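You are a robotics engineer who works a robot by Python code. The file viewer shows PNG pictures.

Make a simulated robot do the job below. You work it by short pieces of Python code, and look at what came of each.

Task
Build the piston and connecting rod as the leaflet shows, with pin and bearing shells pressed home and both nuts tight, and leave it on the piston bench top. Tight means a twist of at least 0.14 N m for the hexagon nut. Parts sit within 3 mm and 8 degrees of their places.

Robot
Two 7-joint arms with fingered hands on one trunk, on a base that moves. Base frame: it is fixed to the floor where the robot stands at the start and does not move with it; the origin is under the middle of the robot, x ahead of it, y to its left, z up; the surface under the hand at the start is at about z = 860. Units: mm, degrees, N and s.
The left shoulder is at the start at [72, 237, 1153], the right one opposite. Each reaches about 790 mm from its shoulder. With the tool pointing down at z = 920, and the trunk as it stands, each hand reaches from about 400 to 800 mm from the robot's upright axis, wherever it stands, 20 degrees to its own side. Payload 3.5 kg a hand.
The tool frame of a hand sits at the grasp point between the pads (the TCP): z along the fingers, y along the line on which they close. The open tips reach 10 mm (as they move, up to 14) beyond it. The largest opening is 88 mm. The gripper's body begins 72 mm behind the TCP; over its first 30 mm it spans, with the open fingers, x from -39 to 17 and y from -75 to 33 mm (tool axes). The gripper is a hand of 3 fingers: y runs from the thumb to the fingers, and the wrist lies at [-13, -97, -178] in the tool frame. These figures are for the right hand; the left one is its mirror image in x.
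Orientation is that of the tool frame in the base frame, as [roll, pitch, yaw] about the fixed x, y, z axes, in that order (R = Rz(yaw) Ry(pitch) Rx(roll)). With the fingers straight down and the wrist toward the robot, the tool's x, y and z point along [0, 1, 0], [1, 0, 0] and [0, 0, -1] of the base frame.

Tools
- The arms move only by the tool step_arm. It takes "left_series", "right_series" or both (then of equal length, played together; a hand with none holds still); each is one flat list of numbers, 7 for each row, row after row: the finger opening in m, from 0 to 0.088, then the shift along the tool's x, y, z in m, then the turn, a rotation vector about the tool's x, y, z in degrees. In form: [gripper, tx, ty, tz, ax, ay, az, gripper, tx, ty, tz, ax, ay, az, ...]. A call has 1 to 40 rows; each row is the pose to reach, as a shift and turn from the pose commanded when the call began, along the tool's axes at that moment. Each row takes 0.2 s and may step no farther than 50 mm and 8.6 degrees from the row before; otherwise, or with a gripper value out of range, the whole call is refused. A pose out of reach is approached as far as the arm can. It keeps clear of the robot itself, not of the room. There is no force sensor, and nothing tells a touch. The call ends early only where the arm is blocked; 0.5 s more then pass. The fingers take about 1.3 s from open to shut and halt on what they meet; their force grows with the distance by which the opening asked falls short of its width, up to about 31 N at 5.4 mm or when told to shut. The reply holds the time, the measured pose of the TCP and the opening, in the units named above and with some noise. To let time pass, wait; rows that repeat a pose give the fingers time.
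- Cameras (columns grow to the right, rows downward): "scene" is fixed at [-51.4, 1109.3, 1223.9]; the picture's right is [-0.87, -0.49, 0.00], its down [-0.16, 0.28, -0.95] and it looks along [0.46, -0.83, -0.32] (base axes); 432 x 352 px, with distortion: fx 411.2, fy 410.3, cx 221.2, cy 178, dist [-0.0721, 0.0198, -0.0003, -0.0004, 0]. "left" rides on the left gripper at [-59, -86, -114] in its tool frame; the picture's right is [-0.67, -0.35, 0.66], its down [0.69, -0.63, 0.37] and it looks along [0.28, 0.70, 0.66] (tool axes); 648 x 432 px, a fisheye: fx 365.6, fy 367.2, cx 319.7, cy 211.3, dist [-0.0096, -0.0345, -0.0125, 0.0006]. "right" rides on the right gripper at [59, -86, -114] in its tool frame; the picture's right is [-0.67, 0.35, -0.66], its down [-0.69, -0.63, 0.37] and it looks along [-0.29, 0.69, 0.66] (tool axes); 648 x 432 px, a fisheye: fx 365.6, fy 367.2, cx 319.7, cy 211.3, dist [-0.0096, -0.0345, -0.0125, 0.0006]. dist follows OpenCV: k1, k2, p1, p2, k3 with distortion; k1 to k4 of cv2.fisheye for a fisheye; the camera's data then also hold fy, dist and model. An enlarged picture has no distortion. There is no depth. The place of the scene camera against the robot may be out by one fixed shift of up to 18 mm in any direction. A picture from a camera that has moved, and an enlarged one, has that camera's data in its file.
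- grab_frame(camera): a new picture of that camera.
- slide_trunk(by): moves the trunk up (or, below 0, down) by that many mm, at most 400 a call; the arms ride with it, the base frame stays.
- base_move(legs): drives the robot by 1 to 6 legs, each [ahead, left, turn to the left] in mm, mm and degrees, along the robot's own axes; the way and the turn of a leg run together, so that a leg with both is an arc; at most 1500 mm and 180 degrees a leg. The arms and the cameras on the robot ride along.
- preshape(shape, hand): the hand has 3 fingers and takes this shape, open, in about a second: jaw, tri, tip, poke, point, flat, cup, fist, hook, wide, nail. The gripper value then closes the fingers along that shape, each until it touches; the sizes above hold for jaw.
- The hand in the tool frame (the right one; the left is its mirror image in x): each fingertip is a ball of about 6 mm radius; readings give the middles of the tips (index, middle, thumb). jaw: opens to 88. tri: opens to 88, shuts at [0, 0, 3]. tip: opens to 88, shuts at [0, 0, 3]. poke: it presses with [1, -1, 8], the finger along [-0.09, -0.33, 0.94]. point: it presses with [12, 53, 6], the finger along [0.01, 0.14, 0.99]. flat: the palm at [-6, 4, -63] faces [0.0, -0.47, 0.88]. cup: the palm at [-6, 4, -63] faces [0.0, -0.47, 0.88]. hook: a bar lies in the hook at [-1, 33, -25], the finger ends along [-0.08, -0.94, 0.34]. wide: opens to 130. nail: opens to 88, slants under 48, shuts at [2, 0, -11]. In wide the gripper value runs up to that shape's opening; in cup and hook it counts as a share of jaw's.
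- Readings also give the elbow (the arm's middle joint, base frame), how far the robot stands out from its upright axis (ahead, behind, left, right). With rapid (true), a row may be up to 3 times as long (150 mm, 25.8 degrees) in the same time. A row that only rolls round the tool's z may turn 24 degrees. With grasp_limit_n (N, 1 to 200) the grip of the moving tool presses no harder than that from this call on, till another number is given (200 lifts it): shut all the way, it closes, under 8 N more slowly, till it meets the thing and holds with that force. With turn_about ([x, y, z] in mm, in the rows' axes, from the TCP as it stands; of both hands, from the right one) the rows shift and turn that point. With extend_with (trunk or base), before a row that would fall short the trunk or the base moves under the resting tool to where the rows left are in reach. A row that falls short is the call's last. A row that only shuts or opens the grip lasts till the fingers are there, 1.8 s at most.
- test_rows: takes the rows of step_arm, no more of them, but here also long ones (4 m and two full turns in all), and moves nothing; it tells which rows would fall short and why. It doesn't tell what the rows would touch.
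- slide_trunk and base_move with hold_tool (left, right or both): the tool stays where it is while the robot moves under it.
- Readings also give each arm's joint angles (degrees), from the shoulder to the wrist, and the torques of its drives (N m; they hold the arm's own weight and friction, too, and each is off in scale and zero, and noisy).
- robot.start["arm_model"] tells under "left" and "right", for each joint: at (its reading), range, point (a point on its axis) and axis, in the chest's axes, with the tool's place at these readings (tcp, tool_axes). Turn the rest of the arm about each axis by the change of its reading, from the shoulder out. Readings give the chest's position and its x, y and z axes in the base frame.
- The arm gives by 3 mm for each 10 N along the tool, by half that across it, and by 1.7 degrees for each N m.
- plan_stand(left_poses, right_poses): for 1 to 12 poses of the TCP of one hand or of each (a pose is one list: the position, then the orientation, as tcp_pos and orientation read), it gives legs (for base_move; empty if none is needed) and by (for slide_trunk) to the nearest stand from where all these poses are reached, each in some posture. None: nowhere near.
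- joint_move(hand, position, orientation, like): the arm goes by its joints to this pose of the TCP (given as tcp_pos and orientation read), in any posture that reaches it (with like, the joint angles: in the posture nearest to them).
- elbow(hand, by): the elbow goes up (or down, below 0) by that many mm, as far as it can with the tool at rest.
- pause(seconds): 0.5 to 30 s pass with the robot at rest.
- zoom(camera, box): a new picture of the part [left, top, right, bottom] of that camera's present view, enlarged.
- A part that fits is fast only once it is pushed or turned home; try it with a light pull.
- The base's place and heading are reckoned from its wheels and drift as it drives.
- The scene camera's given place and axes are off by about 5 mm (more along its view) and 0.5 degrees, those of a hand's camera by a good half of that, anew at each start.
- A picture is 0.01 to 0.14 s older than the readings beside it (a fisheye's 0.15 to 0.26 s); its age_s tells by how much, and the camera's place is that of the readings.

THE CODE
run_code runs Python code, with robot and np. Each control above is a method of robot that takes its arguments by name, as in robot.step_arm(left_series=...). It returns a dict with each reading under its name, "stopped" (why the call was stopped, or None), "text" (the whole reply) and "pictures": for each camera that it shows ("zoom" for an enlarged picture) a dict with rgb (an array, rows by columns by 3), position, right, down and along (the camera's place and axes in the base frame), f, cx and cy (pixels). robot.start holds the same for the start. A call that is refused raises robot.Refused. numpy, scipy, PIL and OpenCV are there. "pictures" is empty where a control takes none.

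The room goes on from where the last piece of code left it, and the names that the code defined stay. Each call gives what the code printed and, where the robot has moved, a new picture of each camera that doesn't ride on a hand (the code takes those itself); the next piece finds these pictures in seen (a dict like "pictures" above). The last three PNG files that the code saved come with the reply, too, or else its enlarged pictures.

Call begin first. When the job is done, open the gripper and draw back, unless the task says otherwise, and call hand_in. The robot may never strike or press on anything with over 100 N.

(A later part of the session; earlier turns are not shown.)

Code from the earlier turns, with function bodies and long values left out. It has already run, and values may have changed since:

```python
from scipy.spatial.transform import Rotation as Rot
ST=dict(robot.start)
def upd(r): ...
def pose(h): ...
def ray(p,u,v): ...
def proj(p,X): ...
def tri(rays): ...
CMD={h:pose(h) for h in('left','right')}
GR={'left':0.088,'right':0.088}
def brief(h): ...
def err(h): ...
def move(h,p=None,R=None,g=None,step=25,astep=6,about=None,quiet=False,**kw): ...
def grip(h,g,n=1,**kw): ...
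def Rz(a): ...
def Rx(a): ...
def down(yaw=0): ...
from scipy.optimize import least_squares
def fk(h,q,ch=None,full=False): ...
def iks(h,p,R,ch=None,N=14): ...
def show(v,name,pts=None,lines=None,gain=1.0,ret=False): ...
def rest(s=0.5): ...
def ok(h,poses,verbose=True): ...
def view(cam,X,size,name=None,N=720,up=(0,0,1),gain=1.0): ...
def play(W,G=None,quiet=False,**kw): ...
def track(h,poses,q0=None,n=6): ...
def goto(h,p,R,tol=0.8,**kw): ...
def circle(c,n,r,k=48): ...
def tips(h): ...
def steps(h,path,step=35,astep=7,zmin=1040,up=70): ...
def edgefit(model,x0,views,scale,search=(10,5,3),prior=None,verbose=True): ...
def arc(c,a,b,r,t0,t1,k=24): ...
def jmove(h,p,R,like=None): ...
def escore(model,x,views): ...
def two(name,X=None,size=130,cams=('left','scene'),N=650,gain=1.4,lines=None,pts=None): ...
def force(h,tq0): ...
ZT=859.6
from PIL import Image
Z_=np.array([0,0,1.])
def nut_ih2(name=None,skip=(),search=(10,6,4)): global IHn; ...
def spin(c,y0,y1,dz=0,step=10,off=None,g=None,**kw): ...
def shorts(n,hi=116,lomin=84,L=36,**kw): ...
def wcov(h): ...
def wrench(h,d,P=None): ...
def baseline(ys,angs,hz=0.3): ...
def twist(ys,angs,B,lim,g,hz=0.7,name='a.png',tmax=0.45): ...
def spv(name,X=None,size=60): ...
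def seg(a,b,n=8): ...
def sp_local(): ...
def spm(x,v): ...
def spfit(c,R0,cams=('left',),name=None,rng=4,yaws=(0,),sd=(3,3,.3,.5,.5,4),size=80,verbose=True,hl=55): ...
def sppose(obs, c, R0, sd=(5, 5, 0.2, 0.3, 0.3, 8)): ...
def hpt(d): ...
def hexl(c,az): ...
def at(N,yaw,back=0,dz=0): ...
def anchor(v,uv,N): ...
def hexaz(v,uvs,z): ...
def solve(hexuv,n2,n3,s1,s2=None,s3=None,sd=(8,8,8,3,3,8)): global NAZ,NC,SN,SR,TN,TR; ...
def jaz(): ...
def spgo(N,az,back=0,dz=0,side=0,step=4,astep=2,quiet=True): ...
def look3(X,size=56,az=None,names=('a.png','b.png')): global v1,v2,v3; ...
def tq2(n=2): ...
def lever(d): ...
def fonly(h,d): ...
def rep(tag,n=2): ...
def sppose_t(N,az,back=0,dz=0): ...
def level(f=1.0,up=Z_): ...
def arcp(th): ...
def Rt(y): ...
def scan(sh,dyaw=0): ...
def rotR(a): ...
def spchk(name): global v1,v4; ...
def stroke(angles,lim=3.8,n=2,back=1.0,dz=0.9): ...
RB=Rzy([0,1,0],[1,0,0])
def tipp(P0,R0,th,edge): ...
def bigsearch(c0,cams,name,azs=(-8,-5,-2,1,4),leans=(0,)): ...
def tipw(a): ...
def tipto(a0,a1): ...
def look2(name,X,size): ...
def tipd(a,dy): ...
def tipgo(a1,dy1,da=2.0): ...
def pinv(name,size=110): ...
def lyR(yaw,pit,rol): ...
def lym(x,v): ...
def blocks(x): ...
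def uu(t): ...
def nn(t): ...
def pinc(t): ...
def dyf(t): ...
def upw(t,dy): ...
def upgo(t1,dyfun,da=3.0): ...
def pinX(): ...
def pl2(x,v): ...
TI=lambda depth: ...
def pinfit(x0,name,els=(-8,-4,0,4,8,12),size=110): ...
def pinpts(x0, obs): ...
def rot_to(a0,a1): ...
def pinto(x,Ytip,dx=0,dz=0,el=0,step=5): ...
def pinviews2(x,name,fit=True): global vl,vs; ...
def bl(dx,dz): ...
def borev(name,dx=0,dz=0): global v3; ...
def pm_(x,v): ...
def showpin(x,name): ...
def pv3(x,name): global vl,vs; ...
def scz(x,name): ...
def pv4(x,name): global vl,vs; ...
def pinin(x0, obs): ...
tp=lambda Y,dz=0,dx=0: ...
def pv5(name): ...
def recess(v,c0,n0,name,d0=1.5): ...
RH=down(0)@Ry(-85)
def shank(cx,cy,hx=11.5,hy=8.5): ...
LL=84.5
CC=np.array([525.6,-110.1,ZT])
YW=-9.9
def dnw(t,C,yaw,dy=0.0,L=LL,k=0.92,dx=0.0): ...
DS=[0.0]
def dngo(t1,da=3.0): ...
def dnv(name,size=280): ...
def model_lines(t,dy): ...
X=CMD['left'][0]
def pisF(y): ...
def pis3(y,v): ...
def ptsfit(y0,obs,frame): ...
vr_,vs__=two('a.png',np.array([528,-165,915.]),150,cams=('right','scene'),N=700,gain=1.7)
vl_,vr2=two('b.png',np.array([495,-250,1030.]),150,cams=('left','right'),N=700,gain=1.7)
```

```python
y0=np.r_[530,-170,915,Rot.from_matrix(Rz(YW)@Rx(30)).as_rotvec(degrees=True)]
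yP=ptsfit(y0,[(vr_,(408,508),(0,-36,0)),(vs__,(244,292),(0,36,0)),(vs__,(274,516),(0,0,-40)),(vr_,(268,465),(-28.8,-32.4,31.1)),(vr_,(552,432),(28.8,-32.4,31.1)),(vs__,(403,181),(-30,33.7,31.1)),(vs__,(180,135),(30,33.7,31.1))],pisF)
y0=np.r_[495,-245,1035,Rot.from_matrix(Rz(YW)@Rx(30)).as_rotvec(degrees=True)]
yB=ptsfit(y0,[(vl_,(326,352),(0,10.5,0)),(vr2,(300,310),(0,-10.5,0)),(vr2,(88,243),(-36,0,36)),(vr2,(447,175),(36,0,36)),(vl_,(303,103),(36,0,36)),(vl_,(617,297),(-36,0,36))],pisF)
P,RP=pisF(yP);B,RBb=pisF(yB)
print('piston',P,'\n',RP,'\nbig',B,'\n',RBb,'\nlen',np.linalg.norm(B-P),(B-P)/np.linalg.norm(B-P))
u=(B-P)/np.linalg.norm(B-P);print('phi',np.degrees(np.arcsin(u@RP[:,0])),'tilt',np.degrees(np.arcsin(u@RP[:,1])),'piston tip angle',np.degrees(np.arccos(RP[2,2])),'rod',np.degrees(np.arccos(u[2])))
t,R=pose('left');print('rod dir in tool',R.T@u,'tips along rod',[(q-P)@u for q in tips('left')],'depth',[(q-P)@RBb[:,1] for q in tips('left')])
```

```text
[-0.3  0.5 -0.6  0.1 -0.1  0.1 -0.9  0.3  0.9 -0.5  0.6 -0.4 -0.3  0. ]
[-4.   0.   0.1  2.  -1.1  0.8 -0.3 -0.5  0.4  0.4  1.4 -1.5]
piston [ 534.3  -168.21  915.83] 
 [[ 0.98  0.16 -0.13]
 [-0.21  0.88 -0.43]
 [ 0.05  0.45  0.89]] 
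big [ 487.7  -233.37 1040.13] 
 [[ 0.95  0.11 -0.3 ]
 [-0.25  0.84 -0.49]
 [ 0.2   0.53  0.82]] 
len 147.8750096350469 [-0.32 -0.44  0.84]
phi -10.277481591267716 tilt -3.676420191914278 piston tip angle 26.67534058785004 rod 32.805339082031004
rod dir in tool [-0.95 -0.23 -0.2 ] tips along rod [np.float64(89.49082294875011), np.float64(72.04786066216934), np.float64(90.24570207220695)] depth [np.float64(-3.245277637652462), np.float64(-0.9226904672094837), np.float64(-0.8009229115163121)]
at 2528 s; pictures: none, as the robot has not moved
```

```python
print(CC+Rz(YW)@(np.diag([1,-1,1.])@(np.array([0,44,0])+pinc(27))),P)
def dn2(t,dx,dy,hp):
    Qy=Rz(YW);M=np.diag([1,-1,1.]);p=CC+Qy@(M@(np.array([dx,44+dy,0])+pinc(t)+LL*uu(t)))
    Rr=Qy@Rx(hp)@RH
    return p-Rr@np.array([1.5,-1.5,1.5]),Rr
def sched(t): return dn2(t,17.0,22+0.25*(t-40),36.8+(t-40)*0.78)
print(dn2(40,0,4.8,36.8)[0],CMD['left'][0])
W1=[dn2(37,8,12,36.8),dn2(37,16,16,36.8),dn2(39,17,20,37)]+[sched(t) for t in(42,45,48,51,54,57)]
rest_=[sched(t) for t in(70,85,99)]
print(rest_[-1][0]);track('left',rest_)
if ok('left',W1+rest_):
    play({'left':W1});rest(0.5);print(ST['left_fingertips'])
    two('a.png',CMD['left'][0]+[0,15,-20],250,cams=('right','scene'),N=700,gain=1.6)
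```

```text
[ 521.3  -134.76  915.96] [ 534.3  -168.21  915.83]
[ 510.3  -206.49  985.67] [ 510.3  -206.49  985.67]
[ 507.02 -324.16  887.47]
   left [ 513. -289.  944.] [ 70.   9. -76.  66.  53. -52.  97.] 0.0 elbow [ 312.   66. 1161.] wrist [ 433. -188. 1101.]
   left [ 509. -311.  914.] [ 71.  -3. -76.  51.  52. -60.  93.] 0.0 elbow [ 294.    4. 1156.] wrist [ 423. -242. 1085.]
   left [ 507. -324.  887.] [ 75. -20. -77.  24.  53. -58.  83.] 0.0 elbow [ 252.  -74. 1163.] wrist [ 415. -288. 1065.]
left hand would fall short: row 12 (row 12: the arm would meet the robot's body; short by 5.0 mm and 2.0 degrees; the last pose is in reach with the trunk moved by -100.0 mm; with extend_with the robot looks for a place from which the rows are in reach)
at 2528 s; pictures: scene
```

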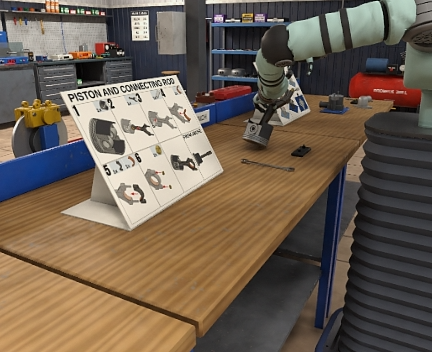

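```python
E3=np.array([528.1,-188.4,ZT])
def sched(t):
    s=np.clip((t-32)/28,0,1);ps=-17-5*s;hy=-10-12*s
    M=np.diag([1,-1,1.]);p=E3+Rz(ps)@(M@(np.array([0,0.3*(t-32),0])+pinc(t)+LL*uu(t)))
    Rr=Rz(hy)@Rx(36.8+(t-32)*0.74)@RH
    return p-Rr@np.array([1.5,-1.5,1.5]),Rr
print(sched(32)[0]-CMD['left'][0])
p0,R0=CMD['left'];s0=sched(33)
W1=[(p0+(s0[0]-p0)*k/3,R0) for k in(1,2)]+[sched(t) for t in np.arange(33,58,3)]
rest_=[sched(t) for t in(70,85,101)]
track('left',rest_)
if ok('left',W1+rest_):
    play({'left':W1});rest(0.5);print(ST['left_fingertips'])
    two('a.png',CMD['left'][0]+[0,15,-20],250,cams=('right','scene'),N=700,gain=1.6)
```

```text
[ 10.18 -11.87   5.6 ]
   left [ 486. -297.  944.] [ 71.   9. -77.  69.  59. -52.  84.] 0.0 elbow [ 315.   66. 1167.] wrist [ 423. -193. 1107.]
   left [ 477. -318.  914.] [ 71.  -1. -77.  58.  54. -60.  84.] 0.0 elbow [ 297.   14. 1156.] wrist [ 403. -245. 1088.]
   left [ 471. -333.  883.] [ 72. -14. -81.  41.  51. -64.  81.] 0.0 elbow [ 266.  -47. 1153.] wrist [ 383. -293. 1062.]
left: [495.2, -274.7, 965.6] [180.0, 29.6, 69.1] open 14.6 q [95.5, 15.0, -113.4, 74.8, 49.0, -17.0, 120.5] err (array([-1. , -1. , -0.3]), array([ 0.1, -0. , -0.2]))
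[[-5.6, 14.8, 3.0], [9.0, 15.5, 3.6], [0.8, -15.4, 2.9]]
at 2532 s; pictures: scene, a.png
```

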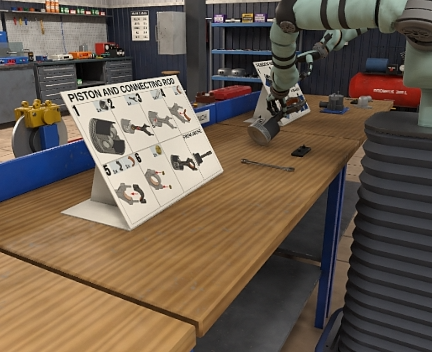

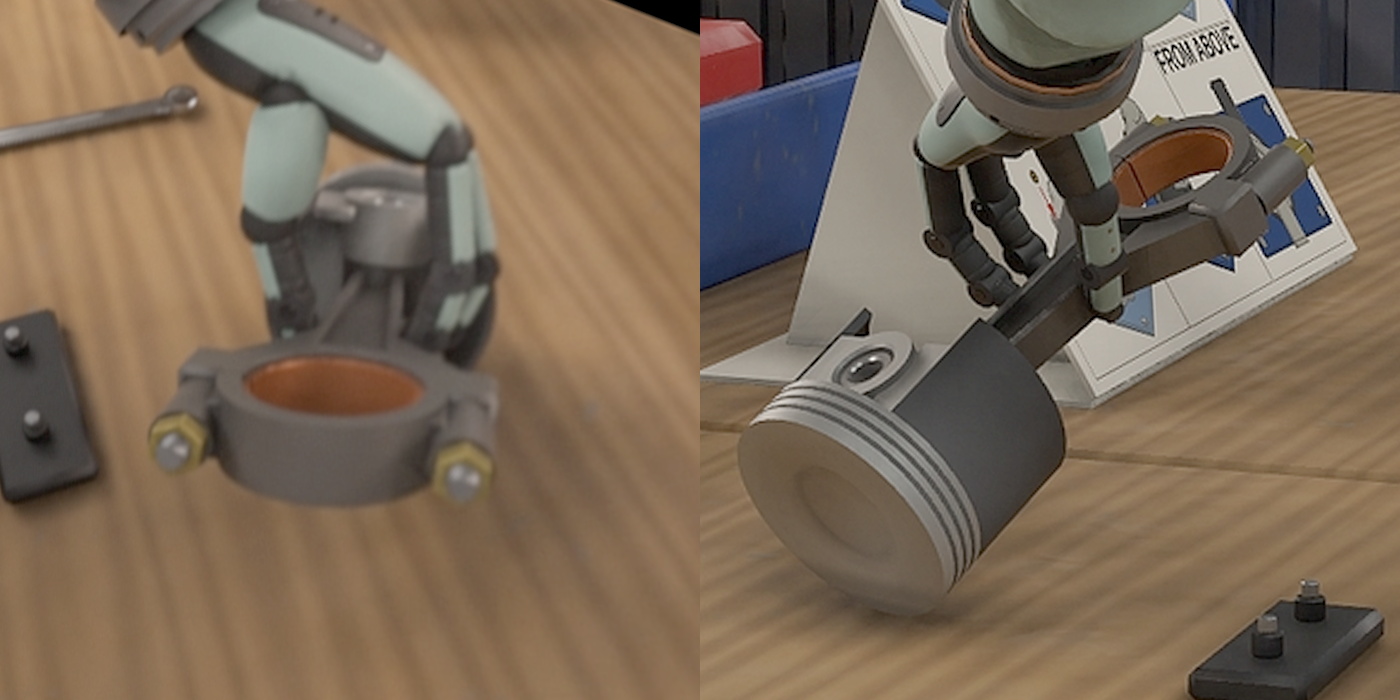

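```python
W=[sched(t) for t in np.arange(60,93.1,3)]
if ok('left',W):
    play({'left':W});rest(0.5);print(ST['left_fingertips'])
    two('a.png',CMD['left'][0]+[5,15,0],260,cams=('right','scene'),N=700,gain=1.6)
```

```text
left: [473.9, -328.3, 898.5] [179.9, 2.7, 67.8] open 14.5 q [93.7, -9.5, -115.8, 52.3, 76.0, -42.7, 99.1] err (array([-0.1, -1.9, -0.3]), array([ 0.3, -0.2, -0.2]))
[[-6.2, 15.4, 4.3], [8.1, 14.7, 3.6], [-0.9, -17.0, 3.1]]
at 2536 s; pictures: scene, a.png
```

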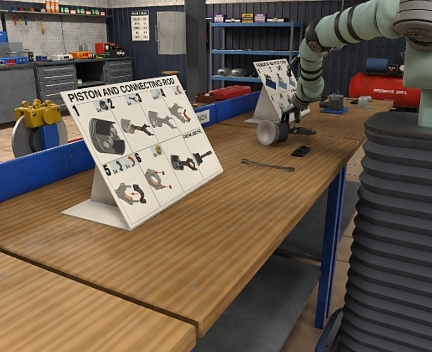

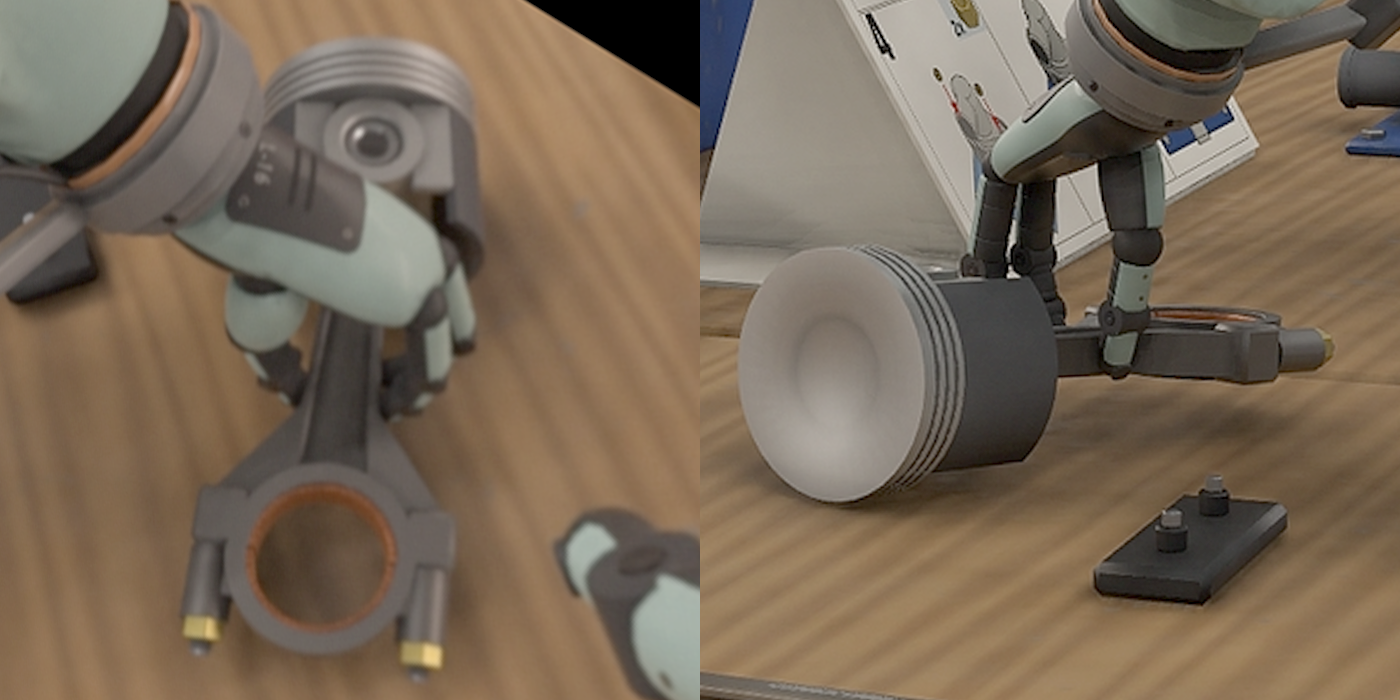

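```python
tql=np.array(ST['left_joint torques'])
for t in (96,98,99.5,100.5,101.5):
    P_=sched(t)
    if not ok('left',[P_]): break
    move('left',*P_,step=3,quiet=True);rest(0.5);f=force('left',tql);print(t,brief('left'),err('left')[0],f)
    if f[2]<-8.5: break
two('a.png',CMD['left'][0]+[0,0,0],260,cams=('right','scene'),N=700,gain=1.6);
```

```text
96 left: [473.1, -330.8, 892.8] [-180.0, 1.0, 67.7] open 15.0 q [89.7, -10.8, -110.7, 48.8, 74.2, -47.7, 94.9] [ 0.2 -1.8 -0.3] [-1.35 -0.67  0.6 ]
98 left: [472.0, -330.8, 888.7] [179.9, -0.6, 67.9] open 15.0 q [86.2, -11.5, -105.5, 46.6, 70.5, -52.2, 92.8] [-0.3 -0.2 -0.6] [-2.02  0.77  1.18]
99.5 left: [471.3, -331.1, 888.5] [-180.0, -1.6, 68.0] open 15.5 q [84.0, -12.3, -102.2, 44.6, 68.6, -54.6, 90.7] [-0.5  0.5  2.1] [-5.23 -0.16 -2.33]
100.5 left: [471.2, -331.6, 888.2] [179.9, -2.5, 68.3] open 15.4 q [83.0, -12.9, -99.7, 43.8, 67.1, -57.3, 90.1] [-0.4  0.7  3.7] [-5.53 -1.29 -5.78]
101.5 left: [471.7, -331.1, 887.3] [179.8, -3.3, 68.2] open 15.4 q [83.0, -13.5, -99.8, 43.0, 67.2, -57.7, 89.6] [0.4 1.9 4.8] [-8.59 -1.66 -8.67]
at 2543 s; pictures: scene, a.png
```

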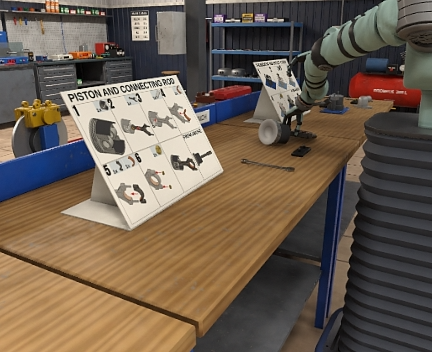

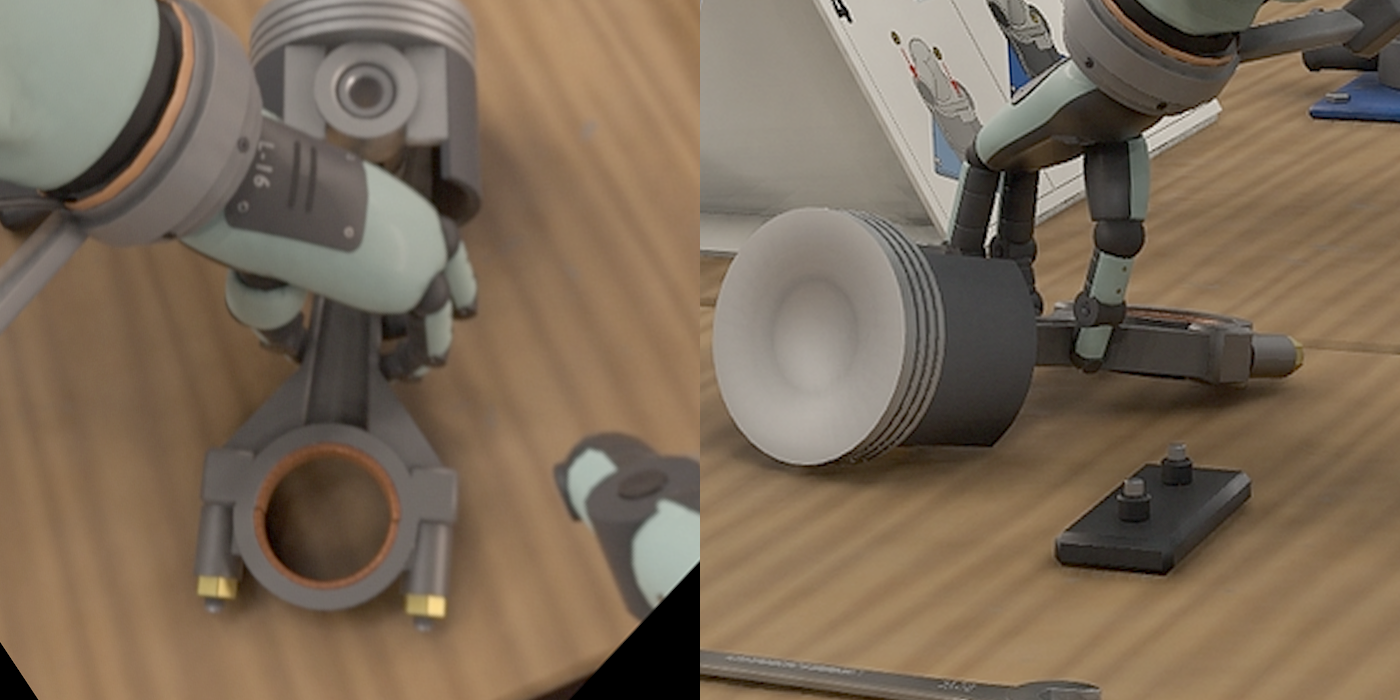

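```python
move('left',*sched(99),step=3,quiet=True)
grip('left',25,2,quiet=True,grasp_limit_n=200);grip('left',48,2,quiet=True)
p,R=CMD['left']
W=[(p+[0,0,40],R),(p+[-5,10,110],R),(np.array([470,-190,1040.]),down(-22))]
if ok('left',W): steps('left',W,step=20,astep=6,zmin=0)
rest(0.6)
two('a.png',np.array([475,-320,890.]),300,cams=('right','left'),N=700,gain=1.6);
vP2=two('b.png',np.array([502,-259,935.]),70,cams=('right','left'),N=700,gain=1.7);
```

```text
left: [469.8, -331.3, 927.2] [179.9, -1.2, 67.8] open 46.8 q [84.3, -6.9, -92.3, 54.2, 65.9, -63.9, 91.9] (array([-2.2, -0. , -0.2]), array([-0.2, -0. , -0.2])) [298.9, -28.5, 1209.6]
left: [466.8, -321.6, 997.6] [179.8, -1.2, 67.7] open 46.8 q [90.4, 0.9, -86.8, 67.6, 72.0, -73.7, 95.9] (array([-0.2, -0.3,  0.2]), array([-0.2, -0.1, -0.3])) [316.4, -4.3, 1250.0]
left: [470.9, -190.5, 1039.3] [-180.0, -0.2, 67.6] open 46.8 q [90.0, 28.5, -86.4, 98.3, 73.1, -75.8, 99.4] (array([ 0.9, -0.5, -0.7]), array([ 0.2, -0.1, -0.4])) [342.5, 133.4, 1284.9]
at 2551 s; pictures: scene, a.png, b.png
```

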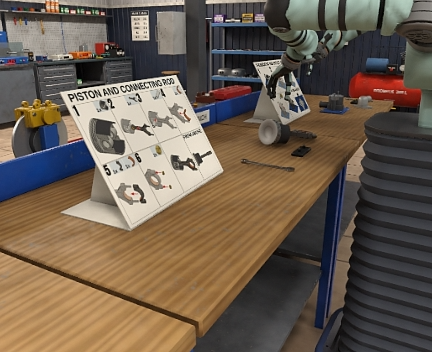

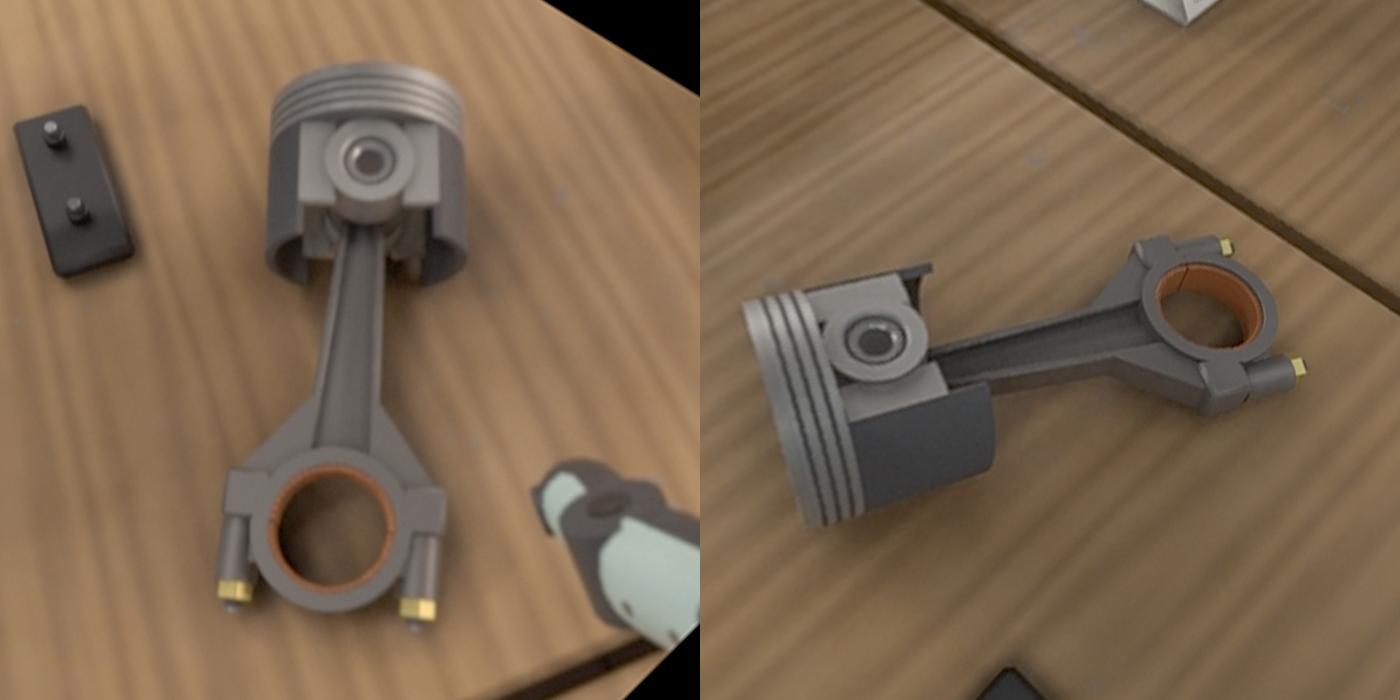

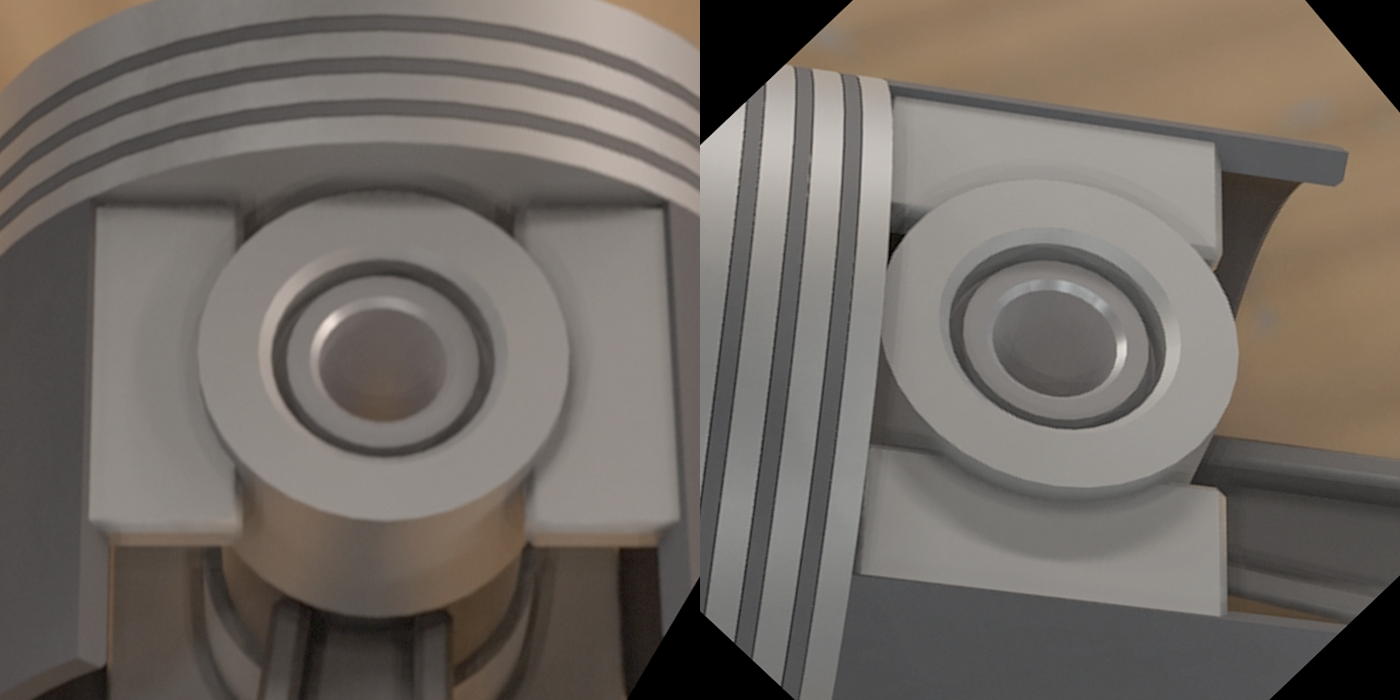

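```python
vr_,vl_=vP2
F0,e_=tri([ray(vr_,384,355),ray(vl_,1060-700,334)]);print(F0,e_)
n0=Rz(-20)@Rx(9)@Z_
yr,nr,zr=recess(vr_,F0,n0,'a.png');yl,nl,zl=recess(vl_,F0,n0,'b.png')
print(yr[:3],nr,yl[:3],nl)
vB=two('c.png',np.array([448,-392,886.]),130,cams=('right','left'),N=700,gain=1.7);
```

```text
[ 504.6  -260.66  934.19] [0.6199273105962358, 0.6199273105961427]
fit [ 504.94 -260.73  934.66   -0.01    0.     18.48   11.27] inl 0.93
fit [ 0.87 -0.06  9.72] inl 0.98
recess [ 0.87 -0.06  9.72] view angle 29.9 side dir [-0.39 -0.91 -0.16]
fit [ 504.47 -261.07  934.56   -0.02    0.04   18.44   12.13] inl 0.91
fit [ 2.19 -0.05  9.57] inl 1.0
recess [ 2.19 -0.05  9.57] view angle 35.5 side dir [-0.81  0.58  0.07]
[ 504.94 -260.73  934.66] [-0.04 -0.16  0.99] [ 504.47 -261.07  934.56] [-0.05 -0.19  0.98]
at 2551 s; pictures: a.png, b.png, c.png
```

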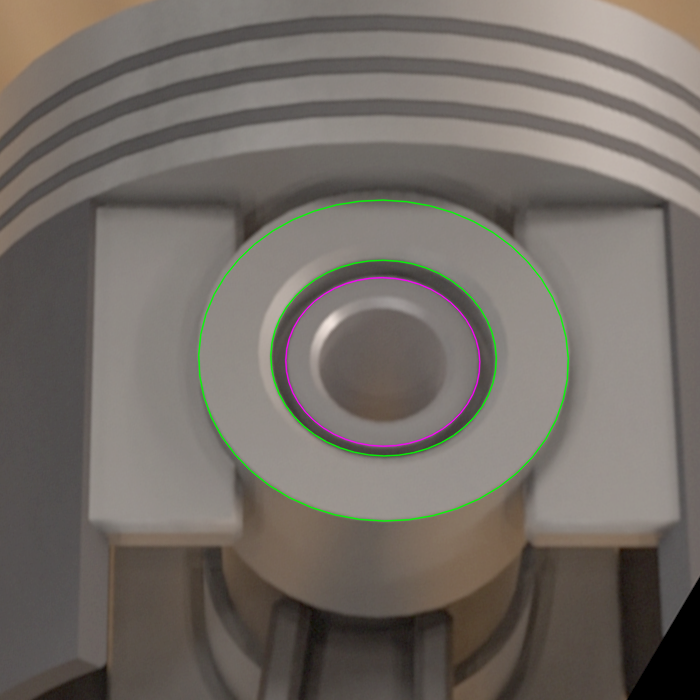

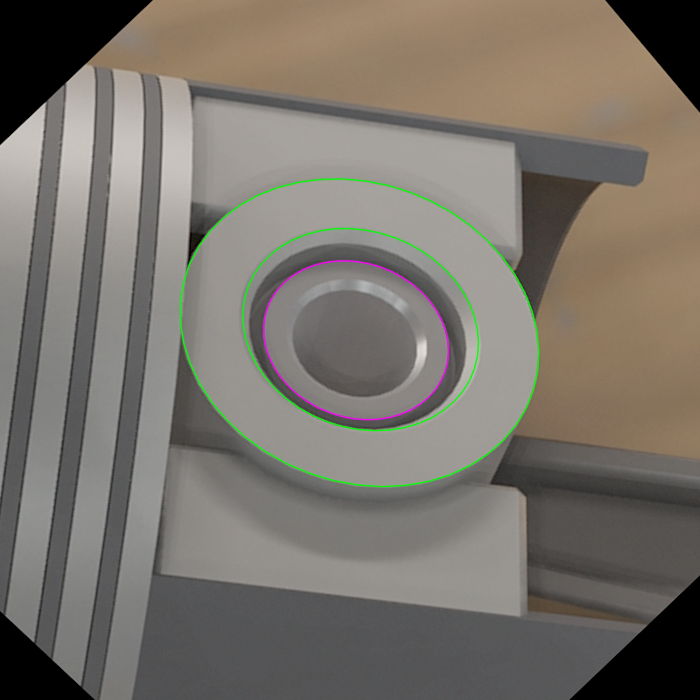

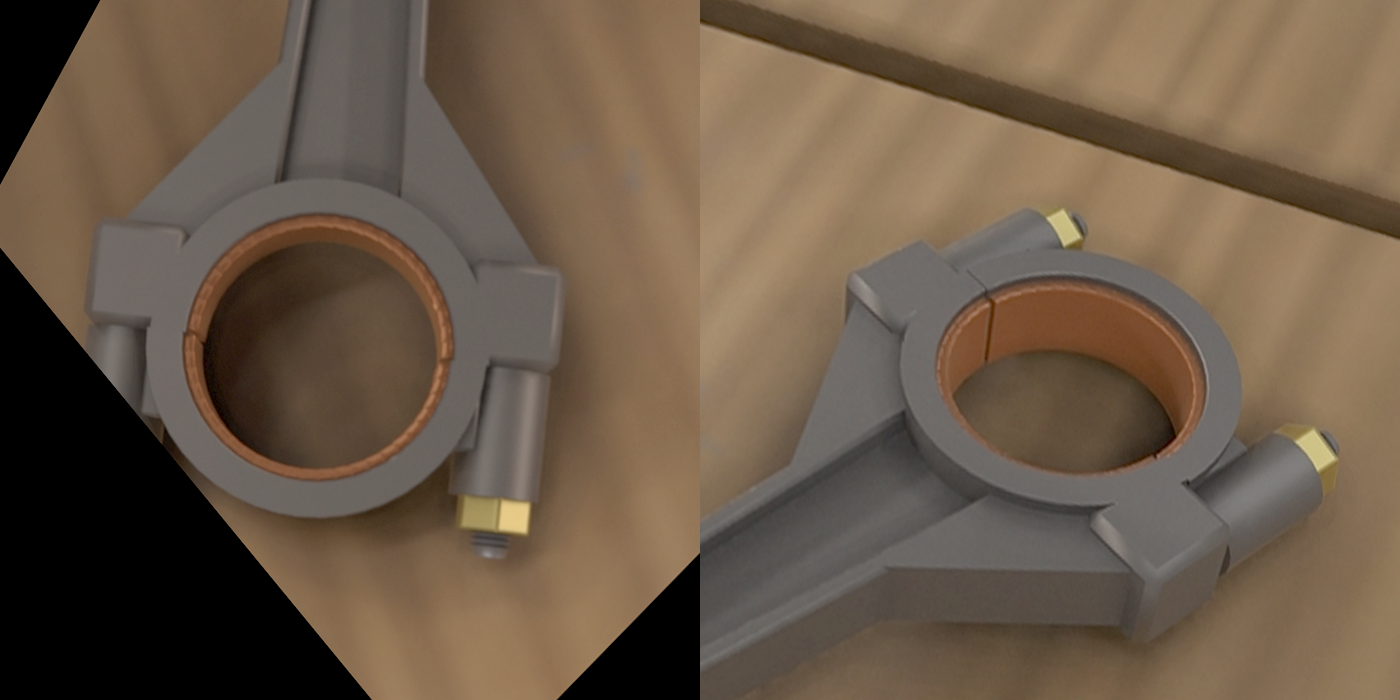

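```python
Ft=np.array([504.7,-260.9,934.6])
Bt,e_=tri([ray(vB[0],318,348),ray(vB[1],371,377)]);print('big top',Bt,e_)
# web corners at the belt: left/right
wa,e1=tri([ray(vr_,96,207),ray(vl_,160,573)]);wb,e2=tri([ray(vr_,664,208),ray(vl_,195,97)]);print(wa,e1,wb,e2)
wc,e3=tri([ray(vr_,90,520),ray(vl_,520,614)]);wd,e4=tri([ray(vr_,680,520),ray(vl_,515,143)]);print(wc,e3,wd,e4)
side=(wb-wa)+(wd-wc);side/=np.linalg.norm(side);ax=(wc-wa)+(wd-wb);ax/=np.linalg.norm(ax);nP=np.cross(ax,side);nP/=np.linalg.norm(nP)
print('side',side,'axis',ax,'n',nP,'heading',np.degrees(np.arctan2(side[1],side[0])),np.degrees(np.arctan2(ax[0],-ax[1])))
Pc=Ft-nP*36.2;Bc=Bt-nP*10.5;u=(Bc-Pc)/np.linalg.norm(Bc-Pc);print(Pc,Bc,np.linalg.norm(Bc-Pc),'phi',np.degrees(np.arcsin(u@side)),'tilt',np.degrees(np.arcsin(u@nP)))
```

```text
big top [ 442.56 -389.32  883.87] [0.1482596407461948, 0.14825964074635362]
[ 483.52 -233.63  936.67] [0.40251261717554027, 0.40251261717552855] [ 538.26 -253.53  935.11] [0.7232416204609486, 0.7232416204608959]
[ 471.83 -265.95  929.3 ] [0.30208966776195734, 0.3020896677619971] [ 526.24 -285.91  928.02] [0.5499105304444686, 0.5499105304445142]
side [ 0.94 -0.34 -0.02] axis [-0.34 -0.92 -0.21] n [-0.05 -0.2   0.98] heading -20.05956548309065 -20.12661861192097
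[ 506.44 -253.62  899.18] [ 443.07 -387.21  873.6 ] 150.050307130765 phi -5.000784088792773 tilt 1.8571536948859657
at 2551 s; pictures: none, as the robot has not moved
```

```python
upd(robot.elbow(hand='right',by=-170));print(brief('right'),ST['right_elbow'])
W=[(np.array([470,-440,1060.]),Rz(-10)@Rx(-72)@RB),(np.array([445,-400,1010.]),down(-22))]
g=ok('right',W+[(np.array([445,-380,880.]),down(-22))]);print(g)
if g: steps('right',W,step=25,astep=7,zmin=0)
```

```text
right: [501.0, -455.8, 1096.7] [179.8, -38.0, 90.1] open 61.4 q [85.7, 92.1, -103.7, 100.4, -38.6, 23.1, 170.7] [147.6, -636.8, 1353.3]
right hand would fall short: row 2, 3, 4, 5, 6, 7 (row 2: joint 3, 7 at its end (1 is at the shoulder); short by 26.0 mm and 13.0 degrees; another posture of the arm reaches the last pose; with extend_with the robot looks for a place from which the rows are in reach)
False
at 2552 s; pictures: scene
```

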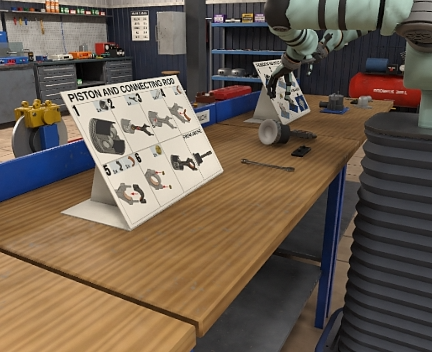

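```python
W=[(np.array([440,-20,1080.]),down(-35))]
if ok('left',W): steps('left',W,step=35,astep=7,zmin=0)
print([j['range'] for j in robot.start['arm_model']['right']['joints']] if 'joints' in robot.start['arm_model']['right'] else robot.start['arm_model']['right'])
iks('right',np.array([470,-400,1080.]),down(0))
```

```text
left: [442.4, -19.3, 1079.5] [179.9, 0.2, 55.0] open 46.8 q [85.6, 65.3, -84.6, 122.5, 77.1, -58.0, 68.8] (array([ 2.4,  0.7, -0.5]), array([-0.2,  0. ,  0. ])) [264.3, 307.6, 1327.0]
{'at': [125.61, 60.48, -78.78, 115.37, -123.75, 102.98, -128.74], 'range': [[-66.0, 170.0], [-23.0, 147.0], [-147.0, 147.0], [2.0, 144.0], [-164.0, 164.0], [-164.0, 164.0], [-172.0, 172.0]], 'point': [[36.5, -174.0, 0.7], [52.6, -232.1, 30.8], [105.9, -280.0, 85.8], [242.8, -367.4, 223.3], [276.2, -280.2, 245.3], [303.0, -87.7, 250.2], [342.1, -87.6, 211.5]], 'axis': [[-0.0007, -0.9556, 0.2947], [0.5846, -0.2395, -0.7752], [0.5901, -0.5302, 0.6088], [-0.6817, 0.0768, 0.7276], [0.138, 0.9901, 0.0248], [-0.1203, 0.5428, -0.8312], [0.7104, 0.0012, -0.7038]], 'slides': [False, False, False, False, False, False, False], 'tcp': [424.5, -74.8, 88.1], 'tool_axes': [[-0.0006, 1.0, 0.0012], [0.9896, 0.0004, 0.1438], [0.1438, 0.0012, -0.9896]]}
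   right [ 78.  82. -81. 121.  75. -68.  89.] margin 23 elbow [ 191. -624. 1328.] wrist [ 373. -413. 1258.]
   right [ 38.  -9.  27. 120. 111. 146. 100.] margin 14 elbow [ 215. -315. 1039.] wrist [ 373. -413. 1258.]
   right [  89.   82.  -96.  121. -140.   62. -123.] margin 23 elbow [ 195. -616. 1355.] wrist [ 373. -413. 1258.]
   right [  40.  -12.   31.  120.   43. -144.   31.] margin 11 elbow [ 217. -298. 1045.] wrist [ 373. -413. 1258.]
at 2554 s; pictures: scene
```

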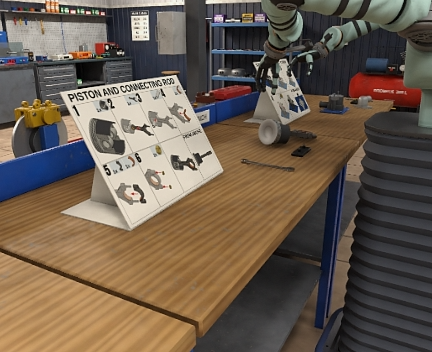

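```python
q0=np.array(ST['right_joint angles']);q1=np.array([78,82,-81,121,75,-68,89.])
P_=np.array([fk('right',q0+(q1-q0)*s)[0] for s in np.linspace(0,1,9)]);print(np.round(P_))
if P_[:,2].min()>1040 and P_[:,1].min()>-520 and P_[:,1].max()<-250:
    jmove('right',np.array([470,-400,1080.]),down(0),like=q1)
```

```text
[[ 498. -455. 1098.]
 [ 522. -430. 1123.]
 [ 542. -415. 1141.]
 [ 556. -408. 1151.]
 [ 561. -406. 1150.]
 [ 557. -406. 1140.]
 [ 541. -406. 1122.]
 [ 513. -403. 1102.]
 [ 474. -399. 1084.]]
None right: [469.5, -399.7, 1079.8] [-179.6, 0.2, 90.2] open 61.4 q [78.1, 83.3, -80.1, 122.2, 77.1, -68.7, 87.9] (array([-0.5,  0.3, -0.2]), array([-0.2,  0.4,  0.2])) [188.7, -624.4, 1326.3]
at 2557 s; pictures: scene
```

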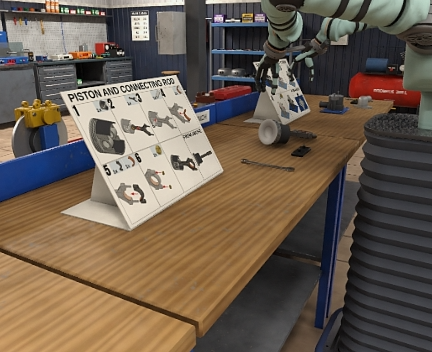

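```python
hd=np.degrees(np.arctan2(u[0],-u[1]));print(hd)
RW=down(hd);sd_=Rz(hd)@np.array([1,0,0.])
TB=np.r_[(Bc-u*9)[:2],877.0]
W=[(TB+[0,0,110],RW),(TB+[0,0,35],RW),(TB,RW)]
GR['right']=0.108
if ok('right',W+[(TB+sd_*16,RW)]):
    steps('right',W[:2],step=25,astep=7,zmin=0);goto('right',TB+[0,0,14],RW,step=10);rest(0.5)
    two('a.png',TB+[0,0,5],160,cams=('right','scene'),N=700,gain=1.6,pts=tips('right'));print(tips('right'),(tips('right')-TB)@sd_)
```

```text
-25.379443250146313
right: [450.0, -380.1, 986.6] [180.0, -0.1, 64.3] open 107.3 q [70.9, 68.8, -85.9, 122.9, 68.0, -93.4, 135.4] (array([ 3.1, -0.9, -0.4]), array([ 0.1, -0. , -0.3])) [237.0, -591.1, 1268.8]
right: [449.2, -379.0, 912.2] [-179.8, 0.0, 64.5] open 107.3 q [62.4, 62.2, -88.1, 115.2, 55.9, -88.5, 136.1] (array([2.3, 0.2, 0.2]), array([ 0.1,  0.2, -0.1])) [245.0, -583.5, 1220.9]
right: [448.0, -378.9, 891.0] [-179.8, -0.1, 64.5] open 107.3 q [60.0, 59.9, -89.3, 111.7, 51.9, -85.9, 136.3] err (array([1.1, 0.3, 0. ]), array([ 0.2,  0.1, -0.1])) elbow [246.0, -577.1, 1208.5]
[[ 503.71 -399.98  894.5 ]
 [ 499.03 -413.27  895.08]
 [ 394.14 -352.82  894.7 ]] [ 60.27  61.74 -58.94]
at 2561 s; pictures: scene, a.png
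```

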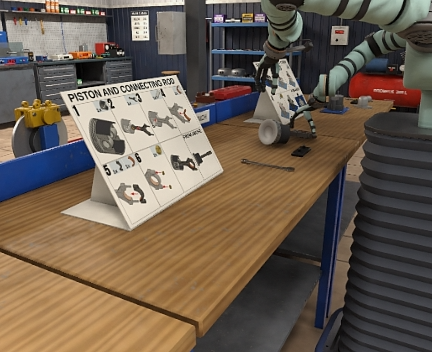

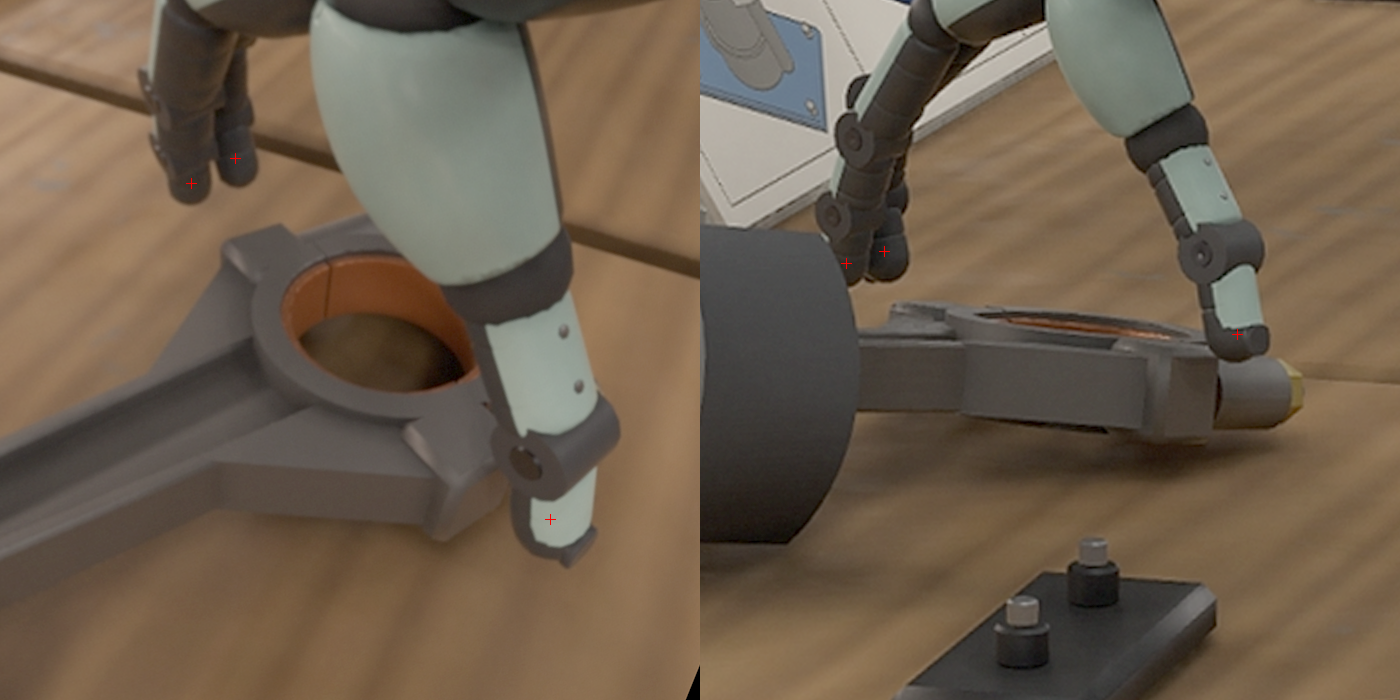

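```python
move('right',TB,RW,step=6,quiet=True);grip('right',96,2,quiet=True)
move('right',TB+sd_*15.5-u*0.5,RW,step=2,quiet=True);print((tips('right')-TB)@sd_)
grip('right',112,2,quiet=True)
move('right',TB+sd_*13+[0,0,40],RW,step=15,quiet=True)
W=[(np.array([505,-400,1040.]),down(-10))]
if ok('right',W): steps('right',W,step=25,astep=7,zmin=0)
rest(0.6)
vA=two('a.png',np.array([480,-315,900.]),280,cams=('right','left'),N=700,gain=1.6)
```

```text
[ 69.54  69.23 -39.37]
right: [504.8, -401.8, 1039.6] [-180.0, -0.2, 79.9] open 111.6 q [74.4, 73.8, -82.5, 112.8, 69.9, -72.0, 100.5] (array([-0.2, -1.8, -0.4]), array([ 0.2, -0. , -0.1])) [224.2, -604.0, 1304.2]
at 2570 s; pictures: scene, a.png
```

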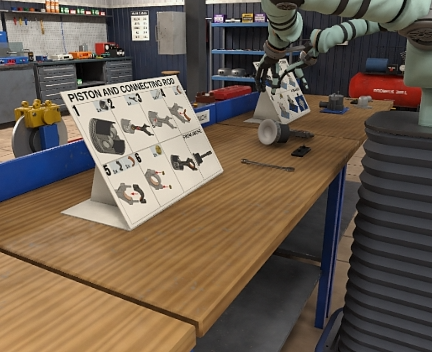

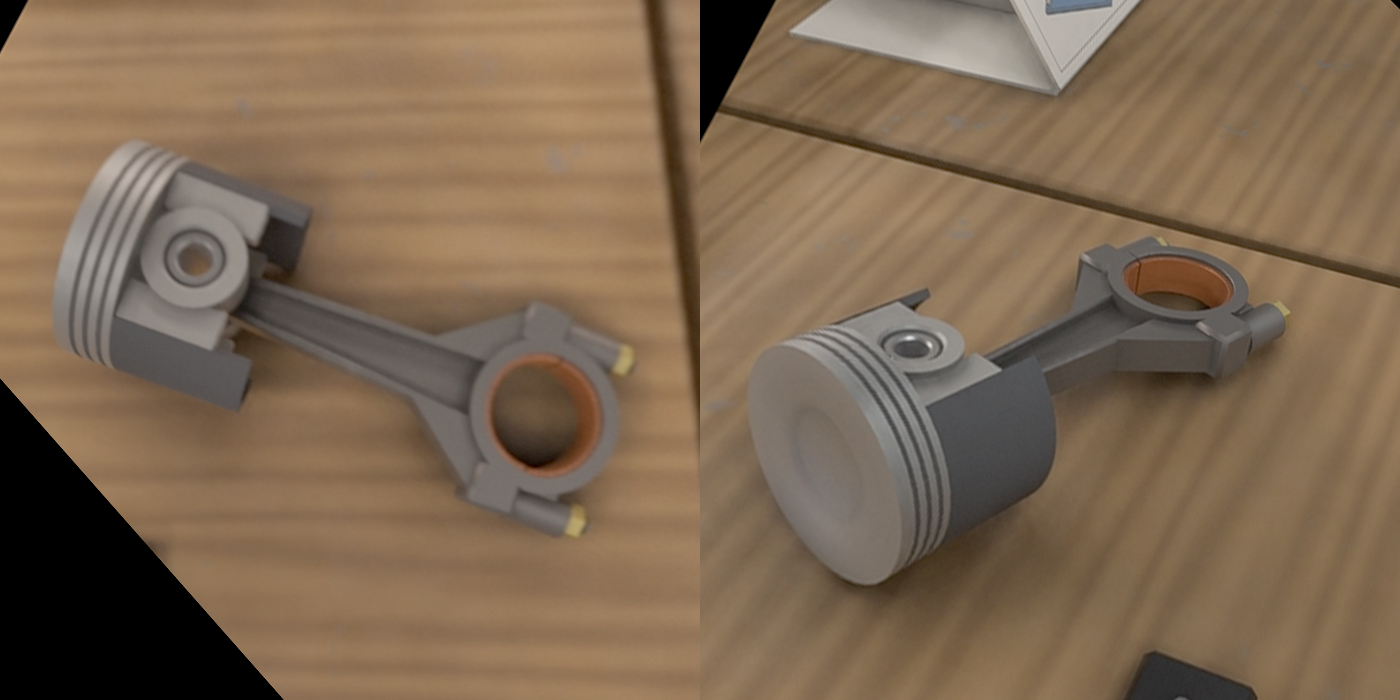

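```python
Rp0=np.stack([side,np.cross(nP,side),nP],1);Rp0[:,0]=np.cross(Rp0[:,1],Rp0[:,2]);Rp0/=np.linalg.norm(Rp0,axis=0)
print([np.round(Rp0.T@(w-Ft),1) for w in(wa,wb,wc,wd)])
def seg(a,b,n=14): return np.linspace(a,b,n)
def pisL(y,v):
    R=Rot.from_rotvec(y[3:6],degrees=True).as_matrix()@Rp0;F=y[:3];f=lambda Q:F+np.array(Q,float)@R.T
    L=[circle(F,R[:,2],18.4,40),circle(F,R[:,2],12.2,32)]
    for s in(-1,1):
        L.append(f(seg([s*29.1,16,y[6]],[s*29.1,-14,y[6]])))
        L.append(f(seg([s*27,y[7],y[6]],[s*17,y[7],y[6]],8)))
    return L
def bigL(y,v):
    n=np.array([y[3],y[4],1.]);return [circle(y[:3],n,31.4,48),circle(y[:3],n,24.6,40)]
def lyfit(F0,B0,cams,name,rot0=(0,0,0)):
    vp=[view(c,F0,100,None,N=600) for c in cams];vb=[view(c,B0,100,None,N=600) for c in cams]
    g=np.arange(-6,6.1,1.0)
    st=max([np.r_[F0+[i,j,0],rot0[0],rot0[1],rot0[2]+a,-2.3,-16.5] for i in g for j in g for a in(-3,0,3)],key=lambda y:escore(pisL,y,vp))
    y=edgefit(pisL,st,vp,[2,2,1,2,2,3,0.7,0.7],search=(10,6,3),verbose=False)
    st=max([np.r_[B0+[i,j,0],nP[:2]/nP[2]*0.85] for i in g for j in g],key=lambda y:escore(bigL,y,vb))
    z=edgefit(bigL,st,vb,[2,2,1,0.03,0.03],search=(10,6,3),verbose=False)
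    R=Rot.from_rotvec(y[3:6],degrees=True).as_matrix()@Rp0;nb=np.r_[z[3:5],1];nb/=np.linalg.norm(nb)
    Pc=y[:3]-R[:,2]*36.2;Bc=z[:3]-nb*10.5;u=(Bc-Pc)/np.linalg.norm(Bc-Pc)
    print('F',y[:3],'n',R[:,2],'head',round(np.degrees(np.arctan2(R[1,0],R[0,0])),2),y[6:],'B',z[:3],'nb',nb,'len',round(np.linalg.norm(Bc-Pc),1),'phi',round(np.degrees(np.arcsin(u@R[:,0])),2),'tilt',round(np.degrees(np.arcsin(u@R[:,2])),2))
    Image.fromarray(np.vstack([np.hstack([show(v,None,lines=[(l,0) for l in m(q,v)],gain=1.7,ret=True)[60:540] for v in V]) for m,q,V in((pisL,y,vp),(bigL,z,vb))])).save(name)
    return y,R,z,Pc,Bc
W=[(np.array([470,-150,1050.]),down(-25))]
if ok('left',W): steps('left',W,step=35,astep=7,zmin=0)
rest(0.6)
yF,RF,zB,Pc,Bc=lyfit(Ft,Bt+sd_*11,('right','left'),'a.png')
```

```text
[array([-29.3,  18.2,  -2.4]), array([29. , 18.3, -2.6]), array([-29. , -16.9,  -2.6]), array([ 29. , -17. ,  -2.4])]
left: [471.0, -150.4, 1048.5] [179.9, 0.0, 64.8] open 46.8 q [88.1, 36.5, -85.8, 104.3, 72.2, -72.3, 93.6] (array([ 1. , -0.4, -1.5]), array([-0. , -0.1, -0.2])) [333.4, 176.4, 1297.8]
F [ 508.64 -262.08  933.53] n [-0.02 -0.18  0.98] head -19.0 [ -3.4  -18.09] B [ 455.01 -394.99  885.67] nb [-0.01 -0.15  0.99] len 149.9 phi -2.06 tilt 1.46
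at 2572 s; pictures: scene, a.png
```

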